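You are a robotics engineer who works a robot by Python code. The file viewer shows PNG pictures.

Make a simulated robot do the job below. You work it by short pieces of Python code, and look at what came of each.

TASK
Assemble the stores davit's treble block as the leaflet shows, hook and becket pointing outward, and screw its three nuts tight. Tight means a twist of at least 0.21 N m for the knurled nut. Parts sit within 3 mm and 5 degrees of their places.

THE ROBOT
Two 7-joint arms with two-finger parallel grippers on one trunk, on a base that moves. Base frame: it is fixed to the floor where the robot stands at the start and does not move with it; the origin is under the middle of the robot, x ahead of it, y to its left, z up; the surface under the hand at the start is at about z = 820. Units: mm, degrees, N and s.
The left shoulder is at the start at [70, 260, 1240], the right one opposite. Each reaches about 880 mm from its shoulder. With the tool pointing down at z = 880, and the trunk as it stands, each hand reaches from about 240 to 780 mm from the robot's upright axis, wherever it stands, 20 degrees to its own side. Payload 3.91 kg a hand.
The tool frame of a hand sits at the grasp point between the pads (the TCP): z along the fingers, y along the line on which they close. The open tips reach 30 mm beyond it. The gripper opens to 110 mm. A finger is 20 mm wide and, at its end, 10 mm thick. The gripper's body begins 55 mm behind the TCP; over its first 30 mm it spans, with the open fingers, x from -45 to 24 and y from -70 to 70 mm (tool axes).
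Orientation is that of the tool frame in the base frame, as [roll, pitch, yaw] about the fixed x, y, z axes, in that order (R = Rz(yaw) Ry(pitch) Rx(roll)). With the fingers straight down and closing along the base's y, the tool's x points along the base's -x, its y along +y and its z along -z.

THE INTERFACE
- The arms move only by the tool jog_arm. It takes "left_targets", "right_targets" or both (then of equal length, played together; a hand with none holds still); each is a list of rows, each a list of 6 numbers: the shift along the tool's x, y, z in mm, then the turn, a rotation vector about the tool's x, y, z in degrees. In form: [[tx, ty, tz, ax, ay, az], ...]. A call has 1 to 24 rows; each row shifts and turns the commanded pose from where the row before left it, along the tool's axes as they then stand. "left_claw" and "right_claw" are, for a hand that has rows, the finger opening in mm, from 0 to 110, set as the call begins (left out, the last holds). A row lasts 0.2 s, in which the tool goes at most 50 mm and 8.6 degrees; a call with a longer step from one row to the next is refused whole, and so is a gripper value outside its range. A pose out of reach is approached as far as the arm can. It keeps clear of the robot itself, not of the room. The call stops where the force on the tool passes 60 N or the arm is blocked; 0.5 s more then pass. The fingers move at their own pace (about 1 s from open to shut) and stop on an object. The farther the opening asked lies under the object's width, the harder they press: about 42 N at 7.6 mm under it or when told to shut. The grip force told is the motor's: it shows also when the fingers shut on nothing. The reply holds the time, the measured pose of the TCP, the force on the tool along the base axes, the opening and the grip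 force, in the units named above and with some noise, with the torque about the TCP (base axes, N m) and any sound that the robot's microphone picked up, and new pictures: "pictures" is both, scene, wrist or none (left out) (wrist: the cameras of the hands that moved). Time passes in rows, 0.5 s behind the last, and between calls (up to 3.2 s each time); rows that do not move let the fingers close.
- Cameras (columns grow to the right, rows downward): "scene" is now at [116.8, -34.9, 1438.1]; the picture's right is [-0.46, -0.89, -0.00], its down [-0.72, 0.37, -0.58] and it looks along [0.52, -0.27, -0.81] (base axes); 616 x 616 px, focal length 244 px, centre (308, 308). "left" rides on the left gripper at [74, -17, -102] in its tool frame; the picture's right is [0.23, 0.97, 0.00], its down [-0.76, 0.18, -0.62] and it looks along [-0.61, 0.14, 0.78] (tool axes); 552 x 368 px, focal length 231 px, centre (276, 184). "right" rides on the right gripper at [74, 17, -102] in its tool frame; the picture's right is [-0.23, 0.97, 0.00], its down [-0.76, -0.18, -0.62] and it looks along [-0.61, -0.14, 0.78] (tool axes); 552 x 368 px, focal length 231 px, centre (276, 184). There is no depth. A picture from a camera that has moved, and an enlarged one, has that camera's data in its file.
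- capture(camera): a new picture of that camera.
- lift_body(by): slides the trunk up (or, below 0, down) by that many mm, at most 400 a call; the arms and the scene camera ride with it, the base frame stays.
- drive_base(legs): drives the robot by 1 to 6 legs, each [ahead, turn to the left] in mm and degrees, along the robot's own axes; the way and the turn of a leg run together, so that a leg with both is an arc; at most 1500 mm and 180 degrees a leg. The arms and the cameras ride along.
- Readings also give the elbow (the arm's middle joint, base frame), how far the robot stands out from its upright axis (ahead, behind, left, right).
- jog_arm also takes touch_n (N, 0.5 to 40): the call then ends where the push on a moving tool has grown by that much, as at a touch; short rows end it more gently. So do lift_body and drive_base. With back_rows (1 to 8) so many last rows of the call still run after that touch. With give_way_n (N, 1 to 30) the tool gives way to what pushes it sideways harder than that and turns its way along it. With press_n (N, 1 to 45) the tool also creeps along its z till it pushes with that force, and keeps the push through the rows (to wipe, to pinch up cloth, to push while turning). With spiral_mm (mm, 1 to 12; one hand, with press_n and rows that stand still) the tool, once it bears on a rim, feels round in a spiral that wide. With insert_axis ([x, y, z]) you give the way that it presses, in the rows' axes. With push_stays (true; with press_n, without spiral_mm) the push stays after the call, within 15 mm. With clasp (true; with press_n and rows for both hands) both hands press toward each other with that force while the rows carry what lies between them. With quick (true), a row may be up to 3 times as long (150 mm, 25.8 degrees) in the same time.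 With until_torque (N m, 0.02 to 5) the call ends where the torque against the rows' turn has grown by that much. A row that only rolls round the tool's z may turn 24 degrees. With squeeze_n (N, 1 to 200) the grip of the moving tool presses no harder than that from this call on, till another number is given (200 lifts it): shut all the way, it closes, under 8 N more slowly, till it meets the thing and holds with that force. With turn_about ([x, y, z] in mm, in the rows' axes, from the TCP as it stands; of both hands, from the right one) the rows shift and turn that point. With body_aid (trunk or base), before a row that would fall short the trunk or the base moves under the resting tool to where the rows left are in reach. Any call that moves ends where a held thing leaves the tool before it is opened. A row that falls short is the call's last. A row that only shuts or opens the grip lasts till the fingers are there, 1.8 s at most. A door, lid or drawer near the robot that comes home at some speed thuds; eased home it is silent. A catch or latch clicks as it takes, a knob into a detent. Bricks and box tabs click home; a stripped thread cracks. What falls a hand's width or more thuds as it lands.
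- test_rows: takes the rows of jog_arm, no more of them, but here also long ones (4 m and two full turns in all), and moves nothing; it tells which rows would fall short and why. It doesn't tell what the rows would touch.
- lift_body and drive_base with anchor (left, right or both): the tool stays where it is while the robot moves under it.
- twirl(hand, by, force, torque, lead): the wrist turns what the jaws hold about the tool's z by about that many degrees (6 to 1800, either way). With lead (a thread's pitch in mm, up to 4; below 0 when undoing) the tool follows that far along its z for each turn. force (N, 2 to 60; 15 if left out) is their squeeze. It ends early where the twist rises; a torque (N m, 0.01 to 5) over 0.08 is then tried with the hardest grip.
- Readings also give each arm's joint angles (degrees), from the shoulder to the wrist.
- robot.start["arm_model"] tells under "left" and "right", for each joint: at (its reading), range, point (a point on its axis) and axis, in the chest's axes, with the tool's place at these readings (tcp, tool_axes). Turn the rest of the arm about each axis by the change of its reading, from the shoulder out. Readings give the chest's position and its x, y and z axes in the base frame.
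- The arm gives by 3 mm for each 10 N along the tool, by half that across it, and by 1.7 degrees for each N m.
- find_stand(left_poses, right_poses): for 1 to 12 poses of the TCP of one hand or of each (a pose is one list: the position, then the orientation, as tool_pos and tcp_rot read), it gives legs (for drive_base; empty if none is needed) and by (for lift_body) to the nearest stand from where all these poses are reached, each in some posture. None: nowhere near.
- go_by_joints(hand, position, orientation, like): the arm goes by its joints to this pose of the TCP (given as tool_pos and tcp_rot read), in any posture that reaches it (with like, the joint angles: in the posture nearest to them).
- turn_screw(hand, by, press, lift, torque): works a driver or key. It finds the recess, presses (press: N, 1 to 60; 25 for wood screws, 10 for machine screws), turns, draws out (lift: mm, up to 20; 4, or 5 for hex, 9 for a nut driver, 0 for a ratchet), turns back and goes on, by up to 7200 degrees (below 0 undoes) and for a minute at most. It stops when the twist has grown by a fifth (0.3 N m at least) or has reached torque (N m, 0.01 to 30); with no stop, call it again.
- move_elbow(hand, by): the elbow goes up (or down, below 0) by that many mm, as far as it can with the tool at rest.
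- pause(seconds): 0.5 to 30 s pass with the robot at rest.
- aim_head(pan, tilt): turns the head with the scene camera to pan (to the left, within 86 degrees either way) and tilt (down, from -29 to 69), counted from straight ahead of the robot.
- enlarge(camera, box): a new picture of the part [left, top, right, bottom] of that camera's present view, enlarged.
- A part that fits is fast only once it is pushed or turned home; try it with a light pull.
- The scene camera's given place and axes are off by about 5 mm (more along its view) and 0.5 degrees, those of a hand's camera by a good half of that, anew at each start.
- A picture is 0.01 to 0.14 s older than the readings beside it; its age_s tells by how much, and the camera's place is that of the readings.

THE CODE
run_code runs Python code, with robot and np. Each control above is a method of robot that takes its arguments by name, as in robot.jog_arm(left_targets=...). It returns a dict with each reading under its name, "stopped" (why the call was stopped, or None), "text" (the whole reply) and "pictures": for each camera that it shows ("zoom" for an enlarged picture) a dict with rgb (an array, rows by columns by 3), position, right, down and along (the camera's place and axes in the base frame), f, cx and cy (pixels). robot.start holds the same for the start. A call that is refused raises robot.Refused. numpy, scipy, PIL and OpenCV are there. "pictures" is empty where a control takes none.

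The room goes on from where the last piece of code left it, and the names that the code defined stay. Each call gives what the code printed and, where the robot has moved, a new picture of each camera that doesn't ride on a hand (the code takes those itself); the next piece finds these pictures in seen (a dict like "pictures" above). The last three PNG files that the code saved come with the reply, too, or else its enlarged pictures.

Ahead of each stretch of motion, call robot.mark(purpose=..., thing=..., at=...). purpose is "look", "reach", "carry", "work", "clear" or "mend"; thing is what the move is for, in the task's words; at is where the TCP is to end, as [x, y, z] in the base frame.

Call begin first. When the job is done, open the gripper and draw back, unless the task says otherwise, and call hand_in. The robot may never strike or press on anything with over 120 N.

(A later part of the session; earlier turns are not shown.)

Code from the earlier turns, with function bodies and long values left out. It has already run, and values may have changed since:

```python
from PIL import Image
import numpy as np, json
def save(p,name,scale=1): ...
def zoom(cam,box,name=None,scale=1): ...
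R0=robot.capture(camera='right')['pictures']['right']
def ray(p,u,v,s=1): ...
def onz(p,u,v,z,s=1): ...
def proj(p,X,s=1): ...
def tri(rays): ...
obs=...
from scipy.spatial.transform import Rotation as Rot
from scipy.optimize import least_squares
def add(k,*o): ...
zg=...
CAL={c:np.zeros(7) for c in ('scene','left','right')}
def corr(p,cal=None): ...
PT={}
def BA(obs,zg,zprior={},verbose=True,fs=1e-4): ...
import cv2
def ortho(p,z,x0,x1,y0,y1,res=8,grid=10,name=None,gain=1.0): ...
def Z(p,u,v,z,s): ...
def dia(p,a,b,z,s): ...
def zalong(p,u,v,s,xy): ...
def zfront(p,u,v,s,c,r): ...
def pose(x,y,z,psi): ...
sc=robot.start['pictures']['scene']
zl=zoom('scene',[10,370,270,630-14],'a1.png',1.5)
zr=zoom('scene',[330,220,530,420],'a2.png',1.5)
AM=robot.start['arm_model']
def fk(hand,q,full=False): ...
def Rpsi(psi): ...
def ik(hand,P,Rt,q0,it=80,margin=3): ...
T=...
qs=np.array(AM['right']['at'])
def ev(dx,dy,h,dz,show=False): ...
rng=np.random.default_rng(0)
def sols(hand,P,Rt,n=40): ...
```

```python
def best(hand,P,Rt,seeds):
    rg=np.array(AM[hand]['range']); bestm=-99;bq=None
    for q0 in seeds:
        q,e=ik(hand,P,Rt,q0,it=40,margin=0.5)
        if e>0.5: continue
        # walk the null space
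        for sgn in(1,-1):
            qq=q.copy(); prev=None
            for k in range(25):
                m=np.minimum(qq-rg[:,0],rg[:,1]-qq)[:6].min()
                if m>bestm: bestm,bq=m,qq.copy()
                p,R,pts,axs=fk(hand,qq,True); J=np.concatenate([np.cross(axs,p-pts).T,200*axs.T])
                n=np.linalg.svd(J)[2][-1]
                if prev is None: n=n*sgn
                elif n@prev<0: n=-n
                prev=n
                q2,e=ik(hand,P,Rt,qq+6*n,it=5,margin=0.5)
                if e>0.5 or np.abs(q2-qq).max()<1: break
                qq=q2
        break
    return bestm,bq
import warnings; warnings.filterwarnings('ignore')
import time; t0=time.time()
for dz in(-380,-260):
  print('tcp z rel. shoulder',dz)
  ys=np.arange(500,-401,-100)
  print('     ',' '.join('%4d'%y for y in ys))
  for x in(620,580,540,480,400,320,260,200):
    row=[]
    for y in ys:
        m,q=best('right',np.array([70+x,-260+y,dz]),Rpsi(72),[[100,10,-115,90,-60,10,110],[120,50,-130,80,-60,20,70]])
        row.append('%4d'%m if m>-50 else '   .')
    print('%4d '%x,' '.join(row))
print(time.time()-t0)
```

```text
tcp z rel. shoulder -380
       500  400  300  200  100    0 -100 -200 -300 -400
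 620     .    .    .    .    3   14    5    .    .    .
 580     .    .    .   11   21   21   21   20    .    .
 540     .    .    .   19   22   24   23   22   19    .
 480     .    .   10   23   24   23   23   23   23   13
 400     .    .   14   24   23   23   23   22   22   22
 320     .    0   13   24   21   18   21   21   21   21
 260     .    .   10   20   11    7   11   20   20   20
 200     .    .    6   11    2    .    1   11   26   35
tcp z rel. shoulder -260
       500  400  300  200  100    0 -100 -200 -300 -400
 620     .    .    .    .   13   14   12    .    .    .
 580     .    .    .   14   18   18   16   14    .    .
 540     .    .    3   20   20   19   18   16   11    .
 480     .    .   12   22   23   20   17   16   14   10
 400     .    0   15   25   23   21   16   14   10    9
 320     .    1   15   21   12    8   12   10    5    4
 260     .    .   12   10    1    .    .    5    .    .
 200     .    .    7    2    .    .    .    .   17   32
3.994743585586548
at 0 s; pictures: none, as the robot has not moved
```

```python
seeds=[[100,10,-115,90,-60,10,110],[120,50,-130,80,-60,20,70]]
T['Aup']=(514,-487,975,72);T['Cup']=(477,-600,975,72);T['beck']=(794,-96,865,2);T['beckup']=(794,-96,900,2)
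def ev2(dx,dy,h,dz,show=False):
    Rb=Rot.from_euler('z',h,degrees=True).as_matrix(); out={}
    for k,(x,y,z,psi) in T.items():
        P=Rb.T@(np.array([x-dx,y-dy,z-1240.5-dz])); m,q=best('right',P,Rb.T@Rpsi(psi),seeds); out[k]=m
        if show: print(k,round(m),None if q is None else np.round(q))
    return sorted([(round(v),k) for k,v in out.items()])[:5]
for dx,h in[(130,0),(150,0),(170,0),(150,-8),(170,-8),(130,6),(150,6)]:
    for dz in(-30,20): print(dx,h,dz,ev2(dx,0,h,dz))
ev2(150,0,0,0,True)
```

```text
130 0 -30 [(-99, 'Cup'), (-99, 'p1'), (4, 'w3'), (7, 'Aup'), (9, 'shA')]
130 0 20 [(-99, 'p1'), (2, 'Cup'), (10, 'w3'), (11, 'Aup'), (11, 'beck')]
150 0 -30 [(-99, 'Cup'), (-99, 'p1'), (1, 'w3'), (4, 'Aup'), (5, 'shA')]
150 0 20 [(-99, 'Cup'), (-99, 'p1'), (7, 'w3'), (10, 'Aup'), (11, 'shA')]
170 0 -30 [(-99, 'Cup'), (-99, 'p1'), (-99, 'w3'), (2, 'shA'), (3, 'Aup')]
170 0 20 [(-99, 'p1'), (5, 'w3'), (8, 'Aup'), (8, 'shA'), (13, 'sp3')]
150 -8 -30 [(-99, 'p1'), (1, 'beck'), (4, 'beckup'), (5, 'Cup'), (5, 'y')]
150 -8 20 [(-99, 'beck'), (-99, 'beckup'), (-99, 'p1'), (3, 'y'), (7, 'bush3')]
170 -8 -30 [(-99, 'p1'), (3, 'Cup'), (4, 'w3'), (7, 'beck'), (7, 'bush3')]
170 -8 20 [(-99, 'p1'), (5, 'beck'), (6, 'y'), (7, 'beckup'), (7, 'bush3')]
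130 6 -30 [(-99, 'Aup'), (-99, 'Cup'), (-99, 'p1'), (-99, 'w3'), (5, 'shA')]
130 6 20 [(-99, 'p1'), (4, 'Aup'), (6, 'w3'), (11, 'shA'), (14, 'sp3')]
150 6 -30 [(-99, 'Aup'), (-99, 'p1'), (-99, 'w3'), (1, 'shA'), (6, 'sp3')]
150 6 20 [(-99, 'Aup'), (-99, 'p1'), (3, 'w3'), (8, 'shA'), (11, 'sp3')]
sp1 18 [  92.   13. -122.  126.  -63.  -16.  127.]
sp4 24 [  93.   14. -123.   77.  -59.   10.   83.]
bush3 15 [  88.   -8. -111.   97.  -69.   -4.  110.]
p1 -99 None
p2 22 [  90.   12. -125.   58.  -60.   18.   49.]
y 16 [  89.   -7. -115.   66.  -66.    9.  161.]
beck 19 [  88.   -4. -123.   44.  -65.   21.  141.]
w1 22 [  90.   25. -123.   57.  -62.   17.  123.]
w3 5 [  98.   -1. -141.  139.  -45.  -29.  142.]
C 18 [ 103.   87. -127.  103.  -66.   -5.   33.]
Cup -99 None
beckup 20 [  93.   -3. -125.   50.  -64.   24.  145.]
sp3 14 [  90.   -1. -120.  130.  -66.  -19.  145.]
shA 9 [  99.   54. -136.  135.  -57.  -22.   91.]
Aup 7 [ 130.   74. -140.  123.  -75.    2.   63.]
at 0 s; pictures: none, as the robot has not moved
```

```python
T['p1']=(497,-16,865,183);T['Cup']=(477,-600,972,72);T['Aup']=(514,-487,972,72);T['Bup']=(495,-543,972,72);T['beck']=(785,-96,865,2);T['beckup']=(785,-96,900,2)
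T['mid']=(490,-330,965,72)
seeds=[[100,10,-115,90,-60,10,110],[120,50,-130,80,-60,20,70],[140,75,-140,100,-75,10,30],[95,0,-115,110,-65,-10,0]]
for dx,dy,h in[(145,0,0),(145,0,-4),(155,0,-4),(145,-40,0),(145,-70,0),(140,-70,4)]:
    for dz in(30,60): print(dx,dy,h,dz,ev2(dx,dy,h,dz))
```

```text
145 0 0 30 [(1, 'Cup'), (4, 'mid'), (7, 'Bup'), (9, 'w3'), (11, 'Aup')]
145 0 0 60 [(7, 'mid'), (8, 'Cup'), (12, 'Bup'), (14, 'w3'), (15, 'Aup')]
145 0 -4 30 [(8, 'Cup'), (8, 'mid'), (9, 'beck'), (9, 'y'), (11, 'beckup')]
145 0 -4 60 [(3, 'beck'), (8, 'y'), (9, 'beckup'), (10, 'mid'), (11, 'bush3')]
155 0 -4 30 [(6, 'mid'), (8, 'Cup'), (11, 'Bup'), (11, 'bush3'), (11, 'w3')]
155 0 -4 60 [(8, 'mid'), (9, 'beck'), (9, 'y'), (11, 'bush3'), (12, 'Cup')]
145 -40 0 30 [(3, 'Cup'), (3, 'mid'), (9, 'y'), (10, 'Bup'), (10, 'bush3')]
145 -40 0 60 [(6, 'mid'), (7, 'y'), (8, 'beck'), (9, 'Cup'), (10, 'bush3')]
145 -70 0 30 [(3, 'mid'), (3, 'y'), (5, 'beck'), (6, 'Cup'), (6, 'bush3')]
145 -70 0 60 [(-99, 'beck'), (-99, 'y'), (6, 'beckup'), (6, 'bush3'), (6, 'mid')]
140 -70 4 30 [(0, 'mid'), (7, 'Bup'), (9, 'shA'), (9, 'y'), (10, 'bush3')]
140 -70 4 60 [(3, 'mid'), (8, 'y'), (9, 'bush3'), (11, 'Bup'), (11, 'Cup')]
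at 0 s; pictures: none, as the robot has not moved
```

```python
LAST=dict(robot.start)
def upd(r):
    global LAST
    LAST={**LAST,**{k:v for k,v in r.items()}}
    for c,p in r.get('pictures',{}).items():
        if c in CAL: p['cam']=c
    return r
def cur(hand='right'):
    return np.array(LAST[hand+'_tool_pos'],float),Rot.from_euler('xyz',LAST[hand+'_tcp_rot'],degrees=True).as_matrix()
def psi_of(R): return np.degrees(np.arctan2(-R[1,0],-R[0,0]))
def rows_from(P0,R0,poses):
    rows=[]
    for P,R in poses:
        rows.append([float(v) for v in list(R0.T@(P-P0))+list(np.degrees(Rot.from_matrix(R0.T@R).as_rotvec()))]); P0,R0=P,R
    return rows
def show(r,hand='right'):
    P,R=cur(hand)
    print('t',r.get('time_s'),'stop:',r.get('stopped'),'| P',P,'rot',LAST[hand+'_tcp_rot'],'psi %.1f'%psi_of(R),'| F',LAST[hand+'_wrist_force'],'M',LAST[hand+'_moment'],'| w',LAST[hand+'_gripper_width'],'gf',LAST[hand+'_finger_force'],'| q',LAST[hand+'_joint angles'])
    keys=('time_s','left_','right_','trunk','robot x','stands','chest','head')
    extra=[l for l in r['text'].split('\n') if l.strip() and not l.startswith(keys)]
    if extra: print('   ',extra)
P0,R0_=cur('left')
n=12; ss=[(1-np.cos(np.pi*(i+1)/n))/2 for i in range(n)]
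tgt=np.array([400,300,1180.])
lrows=rows_from(P0,R0_,[(P0+(tgt-P0)*s,Rpsi(55*s)) for s in ss])
print(robot.test_rows(left_targets=lrows)['text'])
robot.mark(purpose='reach',thing='spacer',at=[510,-129,865])
r=upd(robot.drive_base(legs=[[148,0]])); print(r['text'])
```

```text
every row is in reach
time_s: 1.8
left_tool_pos: [636.9, -36.7, 1174.6]
left_tcp_rot: [179.9, -0.1, -180.0]
left_wrist_force: [1.3, 0.7, 0.1]
left_moment: [0.01, 0.03, 0.0]
left_gripper_width: 110.0
left_finger_force: 0.2
left_joint angles: [133.9, -8.4, -118.0, 86.5, -56.8, 45.2, -172.4]
left_elbow: [497.4, 178.2, 1484.9]
right_tool_pos: [501.2, -522.6, 1156.7]
right_tcp_rot: [-180.0, -0.1, 180.0]
right_wrist_force: [0.5, 0.3, 0.3]
right_moment: [0.01, 0.01, 0.0]
right_gripper_width: 109.9
right_finger_force: 0.2
right_joint angles: [-3.2, 123.0, 7.6, 118.4, -75.9, 30.3, 125.4]
right_elbow: [260.5, -576.8, 1446.3]
trunk travel left (down, up): [-750.0, 190.0]
robot x, y, heading: [149.2, 1.3, -0.3]
stands out: [537.0, 284.0, 324.0, 659.0]
chest position: [150.0, -0.5, 1239.6]
chest axes: [[1.0, 0.0002, -0.0017], [-0.0002, 1.0, 0.0004], [0.0017, -0.0004, 1.0]]
head pan, tilt: [-27.4, 54.2]
at 2 s; pictures: scene
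```

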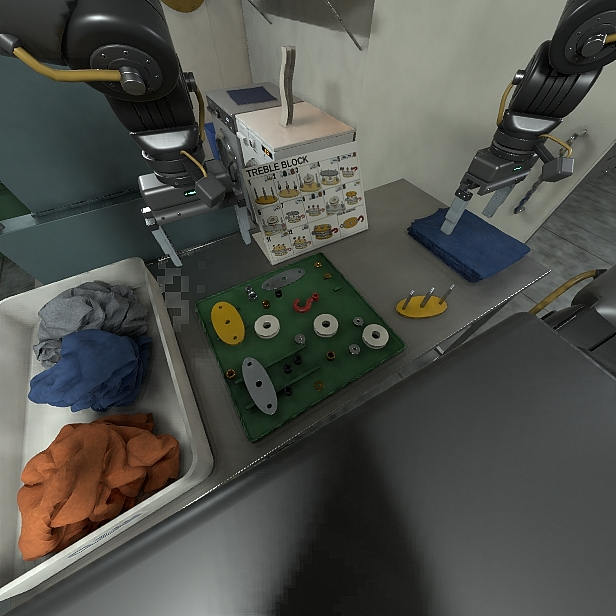

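```python
from scipy.ndimage import map_coordinates, gaussian_filter
def cap(cam):
    r=robot.capture(camera=cam); p=r['pictures'][cam]; p['cam']=cam; return p
def zoom_at(base,X,size):
    q=corr(base); X=np.array(X,float); c=proj(q,X); H,W=base['rgb'].shape[:2]
    d=(X-q['position'])@q['along']; h=max(size*q['f']/d,H/6.); w=h*W/H
    w=min(w,W);h=min(h,H)
    l=np.clip(c[0]-w/2,0,W-w); t=np.clip(c[1]-h/2,0,H-h)
    p=robot.enlarge(camera=base['cam'],box=[int(round(l)),int(round(t)),int(round(l+w)),int(round(t+h))])['pictures']['zoom']; p['cam']=base['cam']; return p
def circ(C,r,n=72,a=None,R=np.eye(3)):
    a=np.linspace(0,2*np.pi,n,endpoint=False) if a is None else a
    return np.array(C)+r*(np.outer(np.cos(a),R[:,0])+np.outer(np.sin(a),R[:,1]))
def view(p,X,size,circles=(),px=420,gain=1.0,gamma=1.0,pts=(),label=None):
    q=corr(p); X=np.array(X,float); c=proj(q,X); d=(X-q['position'])@q['along']; h=size*q['f']/d; s=px/h
    M=np.array([[s,0,px/2-s*c[0]+s*0.5-0.5],[0,s,px/2-s*c[1]+s*0.5-0.5]])
    im=cv2.warpAffine(np.asarray(p['rgb']).astype(np.uint8),M,(px,px),flags=cv2.INTER_CUBIC)
    im=np.clip(255*(im/255.*gain)**gamma,0,255).astype(np.uint8)
    for cc in circles:
        uv=(proj(q,circ(cc[0],cc[1],36))-c)*s+px/2-0.5
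        for u in uv: cv2.circle(im,(int(round(u[0]*16)),int(round(u[1]*16))),14,cc[2] if len(cc)>2 else (0,255,255),-1,cv2.LINE_AA,4)
    for P in pts:
        u=(proj(q,P)-c)*s+px/2-0.5; cv2.drawMarker(im,(int(round(u[0])),int(round(u[1]))),(255,0,255),0,9,1)
    if label: cv2.putText(im,label,(5,16),0,0.5,(255,255,0),1)
    return im
def mont(ims,name='m.png',cols=3):
    h,w=ims[0].shape[:2]; cols=min(cols,len(ims)); rows=-(-len(ims)//cols); M=np.zeros((rows*h,cols*w,3),np.uint8)
    for i,im in enumerate(ims): M[i//cols*h:i//cols*h+im.shape[0],i%cols*w:i%cols*w+im.shape[1]]=im
    Image.fromarray(M).save(name)
def fitrings(p,rings,search=4,step=0.25,sig=None,gam=0.6):
    """rings: list of (C,r,angles or None). finds the horizontal shift that puts all rings on edges"""
    q=corr(p); im=(np.asarray(p['rgb']).astype(float)/255)**gam
    C0=np.array(rings[0][0],float); mmpx=((C0-q['position'])@q['along'])/q['f']
    im=gaussian_filter(im,(sig or 0.8,sig or 0.8,0)); dl=max(0.25,mmpx*0.9)
    A=[];B=[]
    for rg in rings:
        a=rg[2] if len(rg)>2 else None; n=max(36,int(rg[1]*4))
        A.append(circ(rg[0],rg[1]-dl,n,a));B.append(circ(rg[0],rg[1]+dl,n,a))
    A=np.concatenate(A);B=np.concatenate(B)
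    def score(sh):
        out=[]
        ua=proj(q,A[None]+sh[:,None])-0.5; ub=proj(q,B[None]+sh[:,None])-0.5
        g=0
        for ch in range(3):
            g=g+(map_coordinates(im[...,ch],[ua[...,1],ua[...,0]],order=1,mode='nearest')-map_coordinates(im[...,ch],[ub[...,1],ub[...,0]],order=1,mode='nearest'))**2
        return (np.sqrt(g)**0.6).mean(1)
    b=np.zeros(3)
    for rr,st in((search,step),(step*1.5,step/5)):
        g=np.arange(-rr,rr+1e-6,st); sh=np.array([[x,y,0] for x in g for y in g])+b
        s=score(sh); b=sh[s.argmax()]
    return b,float(s.max())
sc=cap('scene'); rc=cap('right')
Se=zoom_at(sc,PT['tB']-[0,0,40],200); Re=zoom_at(rc,PT['tB']-[0,0,30],170)
ims=[]
for p in(Se,Re):
    for k in('tA','tB','tC'): ims.append(view(p,PT[k]-[0,0,4],30,[(PT[k],3.0),(PT[k]-[0,0,1],4,(255,0,0))],px=340,gain=1.3,label=k))
mont(ims)
```

```text
at 2 s; pictures: m.png
```

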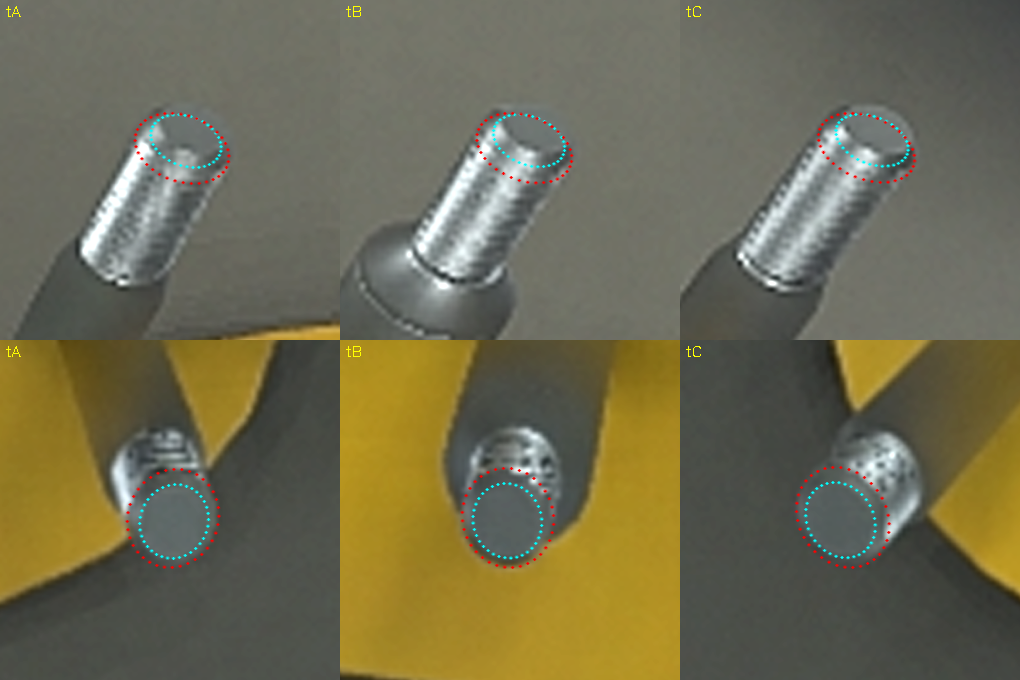

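```python
for i in range(4):
    r=robot.capture(camera='right'); print(r['pictures']['right']['position'],np.array(r['pictures']['right']['along'])*100,[k for k in r.keys()][:6])
for k in('tA','tB','tC'):
    b,s=fitrings(Re,[(PT[k]-[0,0,1],4.0,np.radians(np.linspace(-100,100,30)))],search=1.5); print(k,b,s)
    uv=proj(corr(Re),PT[k]+b); add(k,Re,uv[0],uv[1],1)
robot.mark(purpose='reach',thing='spacer',at=[510,-129,866])
r=upd(robot.lift_body(by=60)); show(r)
robot.mark(purpose='clear',thing='left hand, out of the way of the right arm',at=[550,300,1240])
P0,R0_=cur('left')
r=upd(robot.jog_arm(left_targets=lrows)); show(r,'left'); print(r['left_elbow'],r['chest position'])
```

```text
[ 427.  -504.2 1258.8] [ 60.61 -14.06 -78.29] ['stopped', 'text', 'taken', 'pictures']
[ 427.  -504.2 1258.8] [ 60.61 -14.06 -78.29] ['stopped', 'text', 'taken', 'pictures']
[ 427.  -504.2 1258.8] [ 60.61 -14.06 -78.29] ['stopped', 'text', 'taken', 'pictures']
[ 427.  -504.2 1258.8] [ 60.61 -14.06 -78.29] ['stopped', 'text', 'taken', 'pictures']
tA [-0.58 -0.08  0.  ] 0.24326066506940144
tB [0.02 0.07 0.  ] 0.2894714559518479
tC [-0.33  0.97  0.  ] 0.2498691583310796
t 3.1 stop: None | P [ 497.3 -523.2 1216.3] rot [-180.0, -0.1, 180.0] psi -0.0 | F [-1.3, -0.4, 0.0] M [-0.01, 0.02, -0.05] | w 109.9 gf 0.1 | q [-3.1, 123.0, 7.3, 118.5, -75.8, 30.2, 125.4]
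t 6.1 stop: None | P [ 548.6  301.  1239.5] rot [-179.9, -0.2, -125.0] psi 55.0 | F [-0.2, 0.2, 0.0] M [-0.02, -0.01, 0.01] | w 110.0 gf 0.0 | q [145.7, 42.8, -123.2, 128.3, -71.9, 35.2, -135.5]
    ["left joints allow a turn about the tool's z of: [30.0, -300.0]"]
[401.0, 495.9, 1531.5] [147.8, -0.3, 1299.1]
at 6 s; pictures: scene
```

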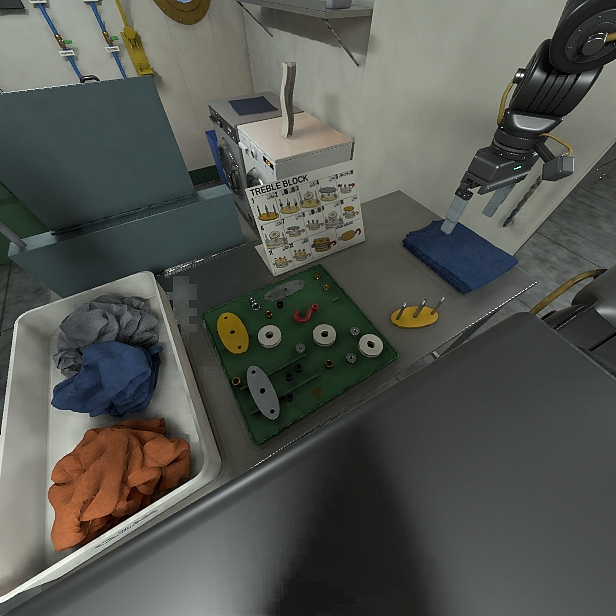

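```python
for k in('tA','tB','tC'): obs[k].pop()
def path(P0,psi0,wps,psi1=None,blend=40,vmax=42,wmax=7.5,nmin=3,prange=(0,1),R0=None):
    pts=[np.array(P0,float)]+[np.array(w,float) for w in wps]
    dense=[pts[0]]
    for i in range(1,len(pts)):
        if i<len(pts)-1:
            a,b,c=pts[i-1],pts[i],pts[i+1]; la,lc=np.linalg.norm(b-a),np.linalg.norm(c-b)
            bl=blend[i-1] if isinstance(blend,(list,tuple)) else blend
            ra=min(bl,la*(0.99 if i==1 else 0.5)); rc=min(bl*1.5,lc*(0.99 if i==len(pts)-2 else 0.5)); 
            if i==len(pts)-2: rc=min(bl,rc); ra=min(bl*1.5,la*(0.99 if i==1 else 0.5))
            s=b+(a-b)/max(la,1e-9)*ra; e=b+(c-b)/max(lc,1e-9)*rc
            dense+=list(np.linspace(dense[-1],s,30)[1:])
            dense+=[(1-t)**2*s+2*t*(1-t)*b+t*t*e for t in np.linspace(0,1,20)[1:]]
        else: dense+=list(np.linspace(dense[-1],pts[i],30)[1:])
    D=np.array(dense); L=np.concatenate([[0],np.cumsum(np.linalg.norm(np.diff(D,axis=0),axis=1))])+np.arange(len(D))*1e-7
    psi1=psi0 if psi1 is None else psi1
    f=np.clip((L/L[-1]-prange[0])/(prange[1]-prange[0]),0,1); ps=psi0+(psi1-psi0)*f
    c=np.concatenate([[0],np.cumsum(np.maximum(np.diff(L)/vmax,np.abs(np.diff(ps))/wmax))])
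    n=max(nmin,int(np.ceil(c[-1]+2)))
    v=np.minimum(1,np.minimum(np.arange(n)+1,n-np.arange(n))/3.); s=np.cumsum(v)/v.sum()*c[-1]
    return [(np.array([np.interp(t,c,D[:,j]) for j in range(3)]),Rpsi(np.interp(t,c,ps))) for t in s]
PSI=[0.0]
def unwrap_psi():
    p=psi_of(cur()[1]); return p+360*np.round((PSI[0]-p)/360)
def go(wps,psi=None,claw=None,test=False,quiet=False,jog={},**kw):
    P0,R0=cur(); p0=unwrap_psi(); psi=PSI[0] if psi is None else psi
    rows=rows_from(P0,R0,path(P0,p0,wps,psi,**kw))
    if test:
        print(len(rows),robot.test_rows(right_targets=rows[:24])['text']); return
    for i in range(0,len(rows),24):
        a=dict(jog)
        if claw is not None and i==0: a['right_claw']=float(claw)
        r=upd(robot.jog_arm(right_targets=rows[i:i+24],**a))
        if r['stopped']: break
    PSI[0]=psi
    if not quiet or r['stopped']: show(r)
    return r
sc=cap('scene')
RAD={'sp':(10.5,),'bush':(11,),'sheave':(34.8,11.9),'nut':(14.6,),'w':(12,4.4)}
SZ={}
ims=[]
for k,r_ in[('sp1',10.5),('sp2',10.5),('sp3',10.5),('sp4',10.5),('bush1',11),('bush2',11),('bush3',11),('w1',12),('w2',12),('w3',12),('hookBoss',10.5),('beckBoss',10.5)]:
    SZ[k]=zoom_at(sc,PT[k],60); ims.append(view(SZ[k],PT[k],50,[(PT[k],r_)],px=260,gamma=0.7,label=k))
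mont(ims,cols=4)
go([[510,-129,960],[510,-129,905]],72,test=True)
```

```text
15 right hand would fall short: row 10, 11, 12, 13, 14, 15 (row 10: joint 1, 2 at its end (1 is at the shoulder); short by 24.0 mm and 3.0 degrees; another posture of the arm reaches the last pose; with body_aid the robot looks for a place from which the rows are in reach)
at 6 s; pictures: scene, m.png
```

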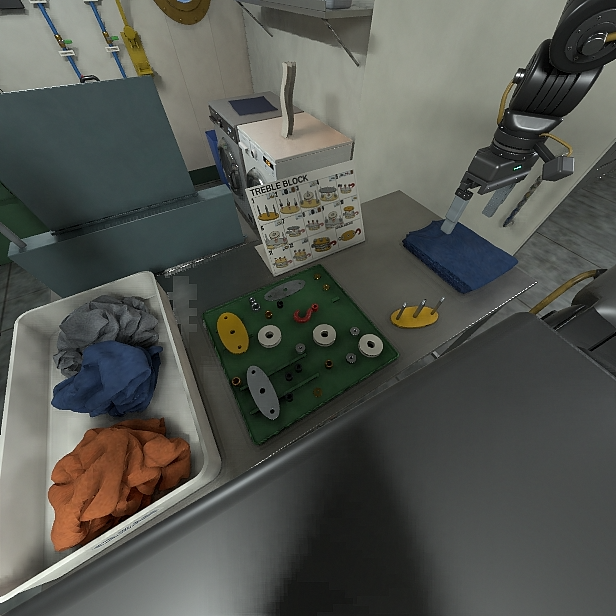

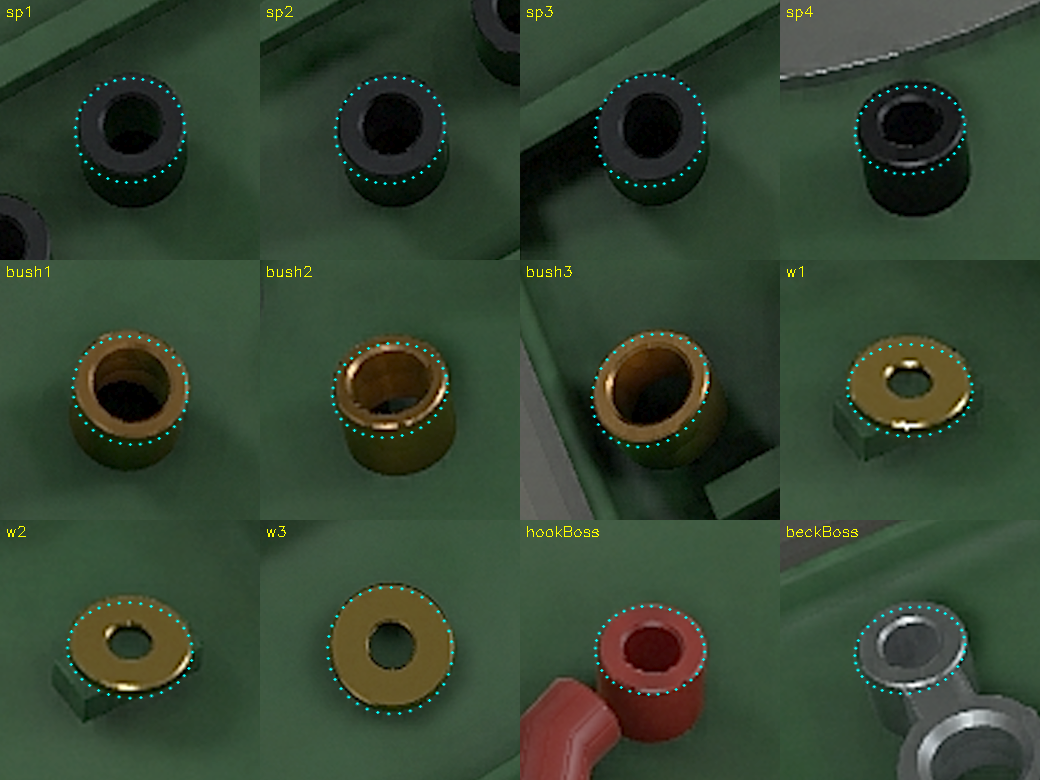

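```python
def chest():
    return np.array(LAST['chest position'],float),np.array(LAST['chest axes'],float).T
def bestq(P,psi,hand='right'):
    c,Rc=chest(); return best(hand,Rc.T@(np.array(P,float)-c),Rc.T@Rpsi(psi),seeds)
m,q=bestq([510,-129,945],72); print(m,q)
robot.mark(purpose='reach',thing='spacer',at=[510,-129,866])
r=upd(robot.go_by_joints(hand='right',position=[510,-129,945],orientation=[180,0,-108],like=[float(v) for v in q])); PSI[0]=72; show(r); print(r['right_elbow'],r['chest position'])
rc=cap('right'); save(rc,'R.png',2)
ims=[]
H1={}
for k,r_ in[('sp1',10.5),('sp2',10.5),('sp3',10.5),('nut3',14.6),('bush1',11),('w3',12)]:
    H1[k]=zoom_at(rc,PT[k],50); ims.append(view(H1[k],PT[k],44,[(PT[k],r_)],px=330,gamma=0.6,label=k))
mont(ims,cols=3)
```

```text
16.147660419247018 [  92.75   14.52 -116.29  127.85  -67.7   -13.2   128.11]
t 10.1 stop: None | P [ 509.5 -128.8  945.1] rot [-179.8, 0.1, -107.9] psi 72.1 | F [-0.5, 0.4, 0.2] M [0.01, 0.01, 0.01] | w 109.9 gf 0.0 | q [92.7, 14.5, -116.1, 128.5, -68.0, -13.6, 128.6]
[592.4, -331.3, 1299.3] [149.2, -0.2, 1298.1]
at 10 s; pictures: scene, R.png, m.png
```

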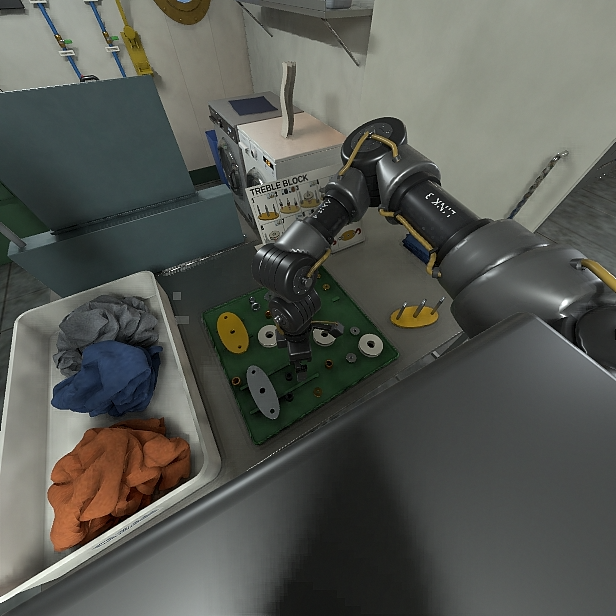

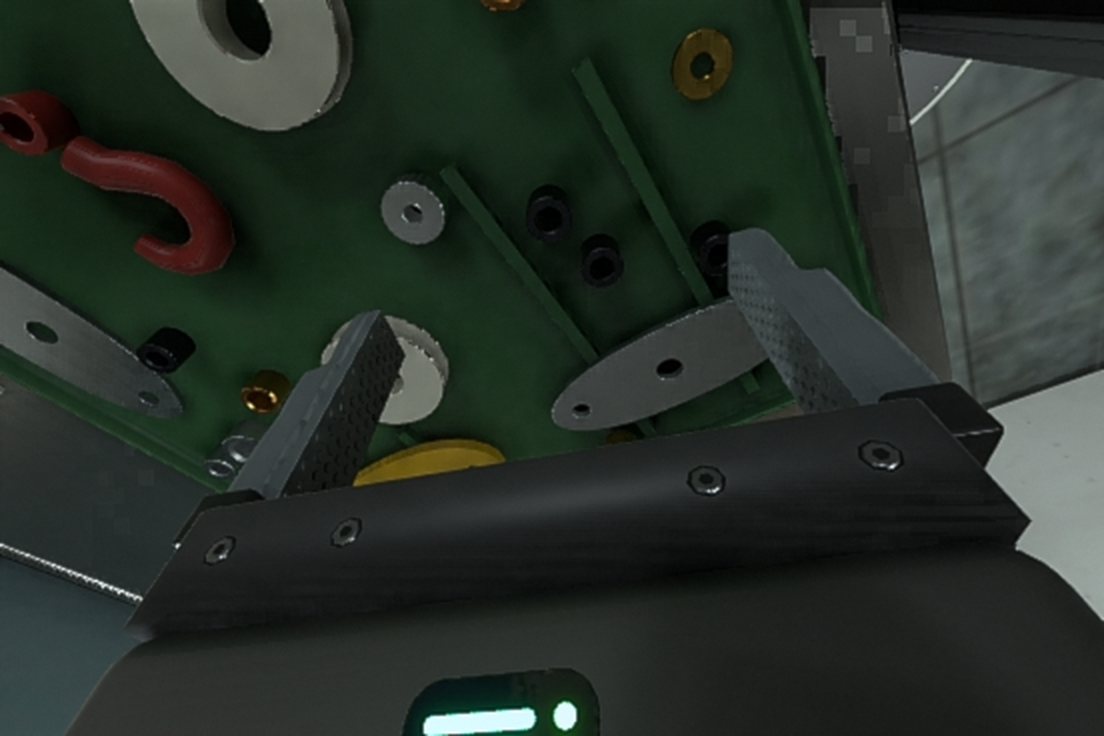

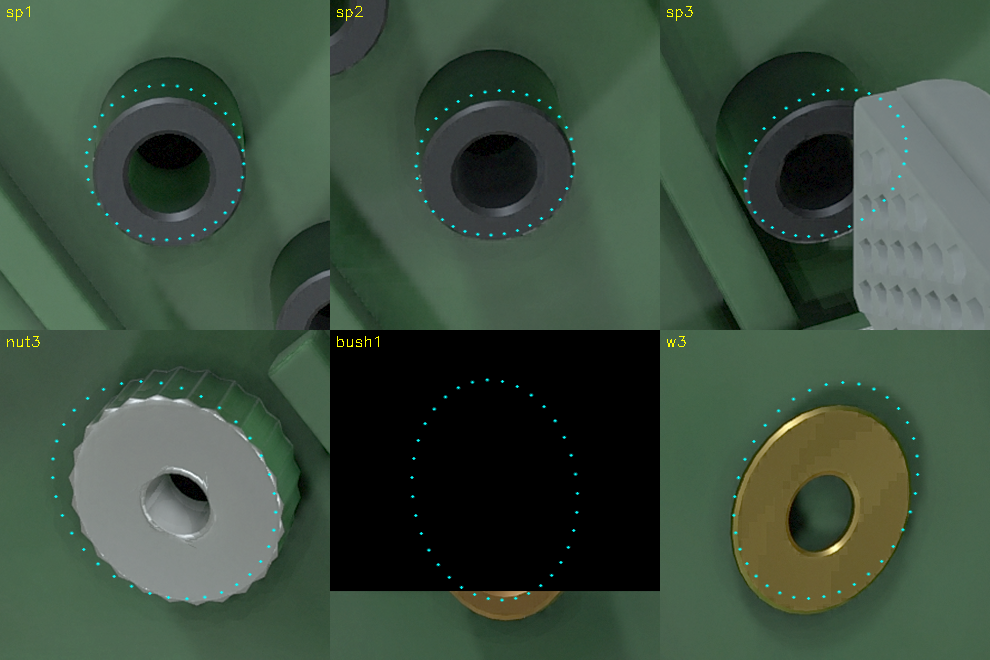

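```python
P,R=cur()
def T2B(t,PR=None):
    P,R=PR or cur(); return P+R@np.array(t,float)
Fa=zoom_at(rc,T2B([0,-55,22]),50);Fb=zoom_at(rc,T2B([0,55,22]),50)
ims=[]
for p,sg in((Fa,-1),(Fb,1)):
    ims.append(view(p,T2B([0,sg*55,24]),40,px=600,gamma=0.7,pts=[T2B([x,sg*55,30]) for x in(-10,0,10)]))
mont(ims)
PR1=cur()
```

```text
at 10 s; pictures: m.png
```

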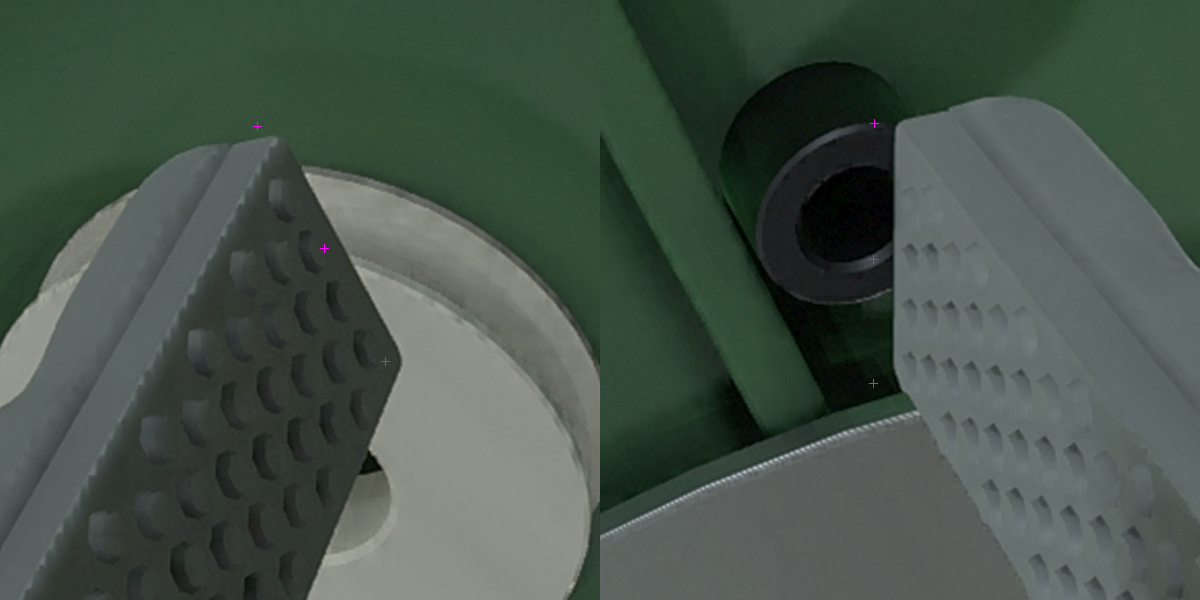

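```python
def unview(p,X,size,px,u,v):
    q=corr(p); X=np.array(X,float); c=proj(q,X); d=(X-q['position'])@q['along']; h=size*q['f']/d; s=px/h
    return c+(np.array([u,v])+0.5-px/2)/s
def camR(p):
    R=np.stack([p['right'],p['down'],p['along']],1); U,_,Vt=np.linalg.svd(R); return U@Vt
P,R=PR1
print(R.T@(np.array(rc['position'])-P),'\n',np.round(R.T@camR(rc),4))
Ps=np.array(robot.start['right_tool_pos']);Rs=Rot.from_euler('xyz',robot.start['right_tcp_rot'],degrees=True).as_matrix()
print(Rs.T@(np.array(R0['position'])-Ps),'\n',np.round(1000*Rs.T@camR(R0),1),'\n',np.round(1000*R.T@camR(rc),1))
FO=[]
for p,sg,cs in((Fa,-1,[(10,279,135),(-10,404,364)]),(Fb,1,[(10,295,121),(-10,294,386)])):
    for x,u,v in cs:
        FO.append((p,np.array([x,sg*54.95,30.]),unview(p,T2B([0,sg*55,24],PR1),40,600,u,v)))
for k,rings in[('sp1',[(10.1,),(6.0,)]),('sp2',[(10.1,),(6.0,)]),('nut3',[(4.6,),(14.4,)]),('w3',[(12,),(4.3,)])]:
    b,s=fitrings(H1[k],[(PT[k],r_[0]) for r_ in rings],search=4); print(k,b,s)
    H1[k]['fit']=PT[k]+b; H1[k]['rings']=rings
mont([view(H1[k],H1[k]['fit'],36,[(H1[k]['fit'],r_[0]) for r_ in H1[k]['rings']],px=270,gamma=0.6) for k in('sp1','sp2','nut3','w3')],cols=4)
```

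```text
[  74.07   17.7  -100.89] 
 [[-0.23 -0.76 -0.61]
 [ 0.97 -0.18 -0.14]
 [-0.   -0.63  0.78]]
[  72.5   17.8 -101.9] 
 [[-227.2 -760.5 -608.4]
 [ 973.9 -178.2 -140.9]
 [  -1.2 -624.5  781.1]] 
 [[-226.6 -759.8 -609.4]
 [ 974.  -176.8 -141.8]
 [  -0.  -625.7  780.1]]
sp1 [0.52 1.27 0.  ] 0.2627298351683831
sp2 [0.67 1.12 0.  ] 0.24501110769087395
nut3 [-0.13  1.92  0.  ] 0.3513935928286242
w3 [1.02 1.92 0.  ] 0.4256798971093844
at 10 s; pictures: m.png
```

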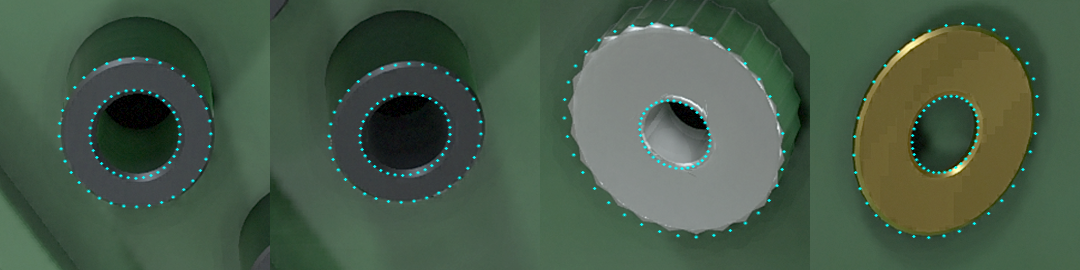

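```python
def fitcirc(p,C,r,search=1.5,ang=None,gam=0.6,iters=3,fixr=False,pol=0):
    """edge points along radial lines, robust circle fit in the plane z=C[2]"""
    q=corr(p); im=gaussian_filter((np.asarray(p['rgb']).astype(float)/255)**gam,(0.7,0.7,0))
    C=np.array(C,float); a=np.linspace(0,2*np.pi,90,endpoint=False) if ang is None else np.array(ang)
    dirs=np.stack([np.cos(a),np.sin(a),0*a],1)
    for it in range(iters):
        t=np.arange(-search,search+1e-6,0.04); Pp=C+dirs[:,None]*(r+t)[None,:,None]
        uv=proj(q,Pp)-0.5
        v=np.stack([map_coordinates(im[...,c],[uv[...,1],uv[...,0]],order=1,mode='nearest') for c in range(3)],-1)
        v=gaussian_filter(v,(0,2,0)); gr=np.gradient(v,axis=1)
        g=np.linalg.norm(gr,axis=-1) if np.isscalar(pol) and pol==0 else gr@(np.ones(3)*pol if np.isscalar(pol) else np.array(pol))
        j=g[:,2:-2].argmax(1)+2; E=Pp[np.arange(len(a)),j][:,:2]
        f=lambda x:np.linalg.norm(E-x[:2],axis=1)-(r if fixr else x[2])
        s=least_squares(f,[C[0],C[1],r],loss='cauchy',f_scale=0.12)
        C[:2]=s.x[:2]; r=r if fixr else s.x[2]; search=max(0.6,search*0.6)
    return C,r,float(np.mean(np.abs(f(s.x))<0.2))
GREEN=[-1,2,-1]
for k,rs in[('sp1',[(10,GREEN),(6,1)]),('sp2',[(10,GREEN),(6,1)]),('nut3',[(14,-1),(4.6,0)]),('w3',[(11.4,[-1,1,0]),(4.0,[1,-1,0])])]:
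    for r_,pol in rs:
        C,rr,ok=fitcirc(H1[k],H1[k]['fit'],r_,pol=pol); print(k,C-PT[k],round(rr,2),ok)
print(robot.capture(camera='right')['taken'])
```

```text
sp1 [0.17 1.35 0.  ] 10.21 0.9777777777777777
sp1 [0.69 1.41 0.  ] 5.84 0.6333333333333333
sp2 [0.24 1.03 0.  ] 10.21 0.9
sp2 [0.61 0.93 0.  ] 5.71 0.5777777777777777
nut3 [-0.57  1.86  0.  ] 13.87 0.7111111111111111
nut3 [-0.49  1.88  0.  ] 4.28 0.8444444444444444
w3 [1.24 1.61 0.  ] 11.69 0.7888888888888889
w3 [1.09 1.76 0.  ] 4.23 0.9666666666666667
at 10 s; pictures: none, as the robot has not moved
```

```python
MT=np.array([74.,17.2,-102.])
az,tl=np.radians(13.1),np.radians(38.68)
al=np.array([-np.sin(tl)*np.cos(az),-np.sin(tl)*np.sin(az),np.cos(tl)]); rt=np.array([-np.sin(az),np.cos(az),0]); MR=np.stack([rt,np.cross(al,rt),al],1)
def toolof(p):
    R=camR(p)@MR.T; return np.array(p['position'])-R@MT,R
def addfit(k,p,C):
    uv=proj(corr(p),C); add(k,p,uv[0],uv[1],1)
POL={'sp':[(10.2,GREEN)],'bush':[(7.6,1)],'nut':[(4.3,0)],'w':[(4.2,[1,-1,0])]}
for k,r_,pol in[('sp1',10.2,GREEN),('sp2',10.2,GREEN),('nut3',4.3,0),('w3',4.2,[1,-1,0])]:
    C,rr,ok=fitcirc(H1[k],H1[k]['fit'],r_,pol=pol); addfit(k,H1[k],C)
ims=[]
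for k,r_,pol in[('sp1',10.2,GREEN),('sp2',10.2,GREEN),('sp3',10.2,GREEN),('w3',4.2,[1,-1,0]),('w1',4.2,[1,-1,0]),('w2',4.2,[1,-1,0])]:
    C,rr,ok=fitcirc(SZ[k],PT[k]+[1.0,-0.8,0],r_,pol=pol); print(k,C-PT[k],rr,ok); SZ[k]['fit']=C
    ims.append(view(SZ[k],C,36,[(C,rr)],px=200,gamma=0.6))
    if k[0]=='w': addfit(k,SZ[k],C)
mont(ims,cols=6)
VN={}
def vkey(p): return (p['cam'],)+tuple(np.round(p['position'],1))
def BA2(sv=(0.3,0.04),fs=0.002,verbose=True,extra=None):
    keys=list(obs); cams=('scene','left','right')
    views=sorted({vkey(o[0]) for k in keys for o in obs[k]}); vi={v:i for i,v in enumerate(views)}
    O=[(i,o) for i,k in enumerate(keys) for o in obs[k]]
    ki=np.array([i for i,o in O]); ci=np.array([cams.index(o[0]['cam']) for i,o in O]); wi=np.array([vi[vkey(o[0])] for i,o in O])
    Rc=np.array([camR(o[0]) for i,o in O]); Pc=np.array([o[0]['position'] for i,o in O],float)
    nuv=np.array([[(o[1]/o[3]-o[0]['cx'])/o[0]['f'],(o[2]/o[3]-o[0]['cy'])/o[0]['f']] for i,o in O])
    Ft=np.array([f[1] for f in FO]); Fn=np.array([[(f[2][0]-f[0]['cx'])/f[0]['f'],(f[2][1]-f[0]['cy'])/f[0]['f']] for f in FO])
    nk=len(keys); x0=np.concatenate([np.concatenate([CAL[c] for c in cams]),np.concatenate([PT[k] for k in keys]),np.zeros(6*len(views)),np.zeros(4)])
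    def res(x,det=False):
        cal=x[:21].reshape(3,7); P=x[21:21+3*nk].reshape(-1,3); V=x[21+3*nk:-4].reshape(-1,6); fg=x[-4:]
        c=cal[ci]; t=c[:,:3]+V[wi,:3]; rv=c[:,3:6]+V[wi,3:]
        X=np.einsum('nji,nj->ni',Rc,P[ki]-Pc)-t; X=Rot.from_rotvec(np.radians(rv)).inv().apply(X)
        e=(X[:,:2]/X[:,2:]*(1+c[:,6:7])-nuv)*np.linalg.norm(X,axis=1,keepdims=True)
        sg=np.maximum(0.12,0.00045*np.linalg.norm(X,axis=1,keepdims=True))
        F=Ft+fg[:3]; F[:,0]+=np.sign(Ft[:,0])*fg[3]
        XF=Rot.from_rotvec(np.radians(cal[2,3:6])).inv().apply((F-MT)@MR-cal[2,:3])
        ef=(XF[:,:2]/XF[:,2:]*(1+cal[2,6])-Fn)*np.linalg.norm(XF,axis=1,keepdims=True)
        if det: return cal,P,V,fg,e,ef
        r=[(e/sg).ravel(),(ef/0.15).ravel(),fg/np.array([.3,.3,.6,.6]),(V/np.array([sv[0]]*3+[sv[1]]*3)).ravel(),cal[0]/np.array([3,3,6,.35,.35,.35,fs]),(cal[1:]/np.array([1.7,1.7,3,.2,.2,.2,fs])).ravel()]
        for g,ks in zg.items():
            zs=np.array([P[keys.index(k)][2] for k in ks if k in keys]); r.append((zs-zs.mean())/0.15)
        r.append(((P-x0[21:21+3*nk].reshape(-1,3))/30).ravel())
        if extra: r.append(np.array(extra({k:P[i] for i,k in enumerate(keys)})))
        return np.concatenate(r)
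    sol=least_squares(res,x0,x_scale='jac',loss='soft_l1',f_scale=2)
    cal,P,V,fg,e,ef=res(sol.x,True)
    for i,c in enumerate(cams): CAL[c]=cal[i].copy()
    for i,k in enumerate(keys): PT[k]=P[i].copy()
    print('cost',round(sol.cost,1),'fingers',fg,np.round(np.linalg.norm(ef,axis=1),2))
    for i,c in enumerate(cams): print(c,cal[i],round(cal[i,6],4))
    if verbose:
        for v,i in vi.items(): print([float(a) for a in v[1:]],V[i])
        for i,k in enumerate(keys): print(k,P[i],np.round(np.linalg.norm(e[ki==i],axis=1),2))
    return fg
FG=BA2()
```

```text
sp1 [ 0.69 -0.78  0.  ] 10.269981587011603 0.7666666666666667
sp2 [ 0.63 -0.84  0.  ] 10.181153535332557 0.7888888888888889
sp3 [ 0.34 -0.52  0.  ] 10.283246114801653 0.6
w3 [ 0.46 -0.6   0.  ] 4.138817333466497 0.9777777777777777
w1 [ 1.43 -0.68  0.  ] 3.7763844207746677 0.7333333333333333
w2 [ 1.46 -0.87  0.  ] 3.992225247557295 0.7111111111111111
cost 31.7 fingers [ 0.09  0.01 -0.25 -0.04] [0.26 0.13 0.27 0.12]
scene [-5.95  3.81  1.65 -0.24  0.19  0.12  0.  ] 0.0005
left [-0.12  1.49  0.74 -0.05  0.07  0.06  0.  ] 0.0018
right [-0.37 -1.67  2.15  0.02  0.06  0.06 -0.  ] -0.0004
[413.0, -54.3, 1277.6] [-0.    0.04  0.01 -0.    0.    0.  ]
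[277.4, -504.6, 1258.9] [ 0.02 -0.09  0.04 -0.    0.01 -0.01]
[469.5, -193.9, 1045.8] [-0.04  0.01 -0.13  0.   -0.   -0.  ]
[116.8, -34.9, 1438.1] [ 0.04  0.06 -0.01 -0.01  0.02 -0.01]
[265.2, -34.7, 1496.9] [-0.08 -0.03  0.02  0.01 -0.02  0.01]
sheaveA [ 474.84 -350.77  838.41] [0.54 0.2 ]
sheaveB [ 569.71 -246.09  838.5 ] [0.28 0.13 0.15]
sheaveC [644.46 -94.92 838.39] [0.19 0.33 0.27]
nut1 [ 537.75 -335.9   834.68] [0.56 0.11]
nut2 [ 468.85 -276.19  834.54] [0.25 0.34 0.7 ]
nut3 [ 564.82 -160.34  834.72] [0.1  0.29 0.14 0.04]
bush1 [ 481.48 -208.85  838.74] [0.34 0.1  0.06]
bush2 [ 718.46 -122.    838.66] [0.88 0.11 0.18]
bush3 [554.43  39.65 838.74] [0.22 0.09]
sp1 [ 512.   -127.4   838.73] [0.04 0.04 0.08 0.04]
sp2 [502.1  -93.76 838.77] [0.12 0.26 0.36 0.02]
sp3 [451.53 -71.29 838.72] [0.11 0.04]
sp4 [ 740.46 -172.12  838.73] [0.4  0.14]
p1a [438.59 -16.85 834.69] [0.17 0.06]
p1b [498.58 -13.8  834.68] [0.18 0.07]
p1c [558.64 -10.87 834.69] [0.08 0.03]
p2a [ 790.99 -155.26  828.31] [0.05 0.02]
p2b [ 793.59 -214.92  828.31] [0.06 0.02]
ya [648.66  -1.23 837.17] [0.24 0.1 ]
yb [708.71   1.82 837.14] [0.2  0.05 0.05]
yc [768.69   4.79 837.18] [0.12 0.13 0.08]
beckEye [762.62 -95.51 842.21] [0.34 0.13]
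beckBoss [798.15 -94.32 838.73] [0.22 0.09]
w3 [ 429.91 -144.89  823.55] [0.02 0.07 0.02 0.1 ]
tA [ 515.53 -487.94  914.35] [0.45 0.08]
tB [ 497.05 -544.93  914.41] [0.64 0.16]
tC [ 478.32 -602.07  914.43] [0.4  0.09]
w1 [ 794.82 -344.22  832.84] [0.05 0.05]
w2 [ 735.16 -347.29  832.84] [0.03 0.03]
hookBoss [ 676.17 -269.9   838.73] [0.]
p2c [ 795.91 -274.84  828.31] [0.]
at 10 s; pictures: m.png
```

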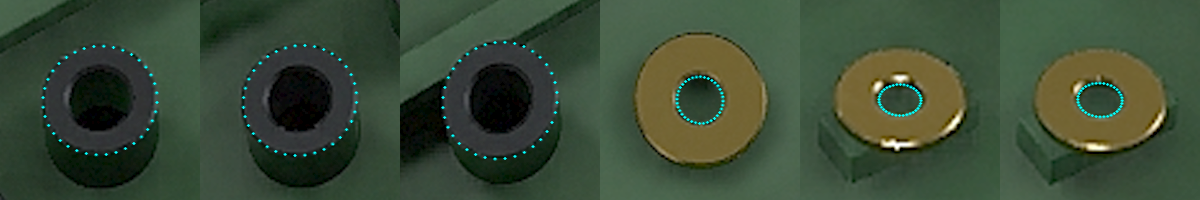

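```python
RC=[None]; MS=[]
def sync():
    """tool pose from the hand camera's own place (less noisy than the readings)"""
    p=cap('right'); RC[0]=p; P,R=toolof(p)
    if 'raw' not in LAST or LAST['raw']!=LAST['time_s']:
        Pr,Rr=cur(); MS.append(np.concatenate([Rr.T@(P-Pr),np.degrees(Rot.from_matrix(Rr.T@R).as_rotvec())])); LAST['raw']=LAST['time_s']
    LAST['right_tool_pos']=[round(float(v),2) for v in P]; LAST['right_tcp_rot']=[round(float(v),3) for v in Rot.from_matrix(R).as_euler('xyz',degrees=True)]
    return p
sync()
robot.mark(purpose='reach',thing='spacer',at=[512,-127,861])
x,y,_=PT['sp1']
r=go([[x,y,885]],72,claw=36,nmin=5)
rc=sync(); print(cur()[0],MS[-1])
ims=[];H2={}
for k,r_,pol in[('sp1',10.2,GREEN),('nut3',4.3,0),('w3',4.2,[1,-1,0]),('sp4',10.2,GREEN)]:
    H2[k]=zoom_at(rc,PT[k],50); C,rr,ok=fitcirc(H2[k],PT[k],r_,pol=pol); H2[k]['fit']=C; print(k,C-PT[k],rr,ok)
    ims.append(view(H2[k],PT[k],40,[(PT[k],r_),(C,rr,(255,0,0))],px=300,gamma=0.6,label=k))
for k in('tA','tB','tC'): ims.append(view(Re,PT[k],20,[(PT[k],3.0),(PT[k]-[0,0,1],4,(255,0,0))],px=300,gain=1.3,label=k))
w=LAST['right_gripper_width']
F2=zoom_at(rc,T2B([0,0,25]),60); ims.append(view(F2,T2B([0,0,25]),60,px=300,gamma=0.7,pts=[T2B([x,s*w/2,30]) for x in(-10,10) for s in(-1,1)]))
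mont(ims,cols=4)
```

```text
t 11.5 stop: None | P [ 512.5 -127.7  885. ] rot [179.7, -0.3, -107.9] psi 72.1 | F [0.3, -0.3, 0.6] M [0.04, 0.05, 0.02] | w 35.7 gf 0.0 | q [84.9, 14.2, -118.8, 120.2, -65.9, -18.6, 121.2]
    ["right joints allow a turn about the tool's z of: [50.0, -290.0]"]
[ 511.12 -126.37  885.97] [-0.83  1.73 -0.97 -0.13  0.01  0.01]
sp1 [-1.96  0.24  0.  ] 10.447920925905985 1.0
nut3 [-1.7  -0.39  0.  ] 4.597901919372921 0.6111111111111112
w3 [0.   0.32 0.  ] 4.379654281194947 0.4888888888888889
sp4 [-0.52  0.06  0.  ] 10.507151958341472 0.7222222222222222
at 12 s; pictures: scene, m.png
```

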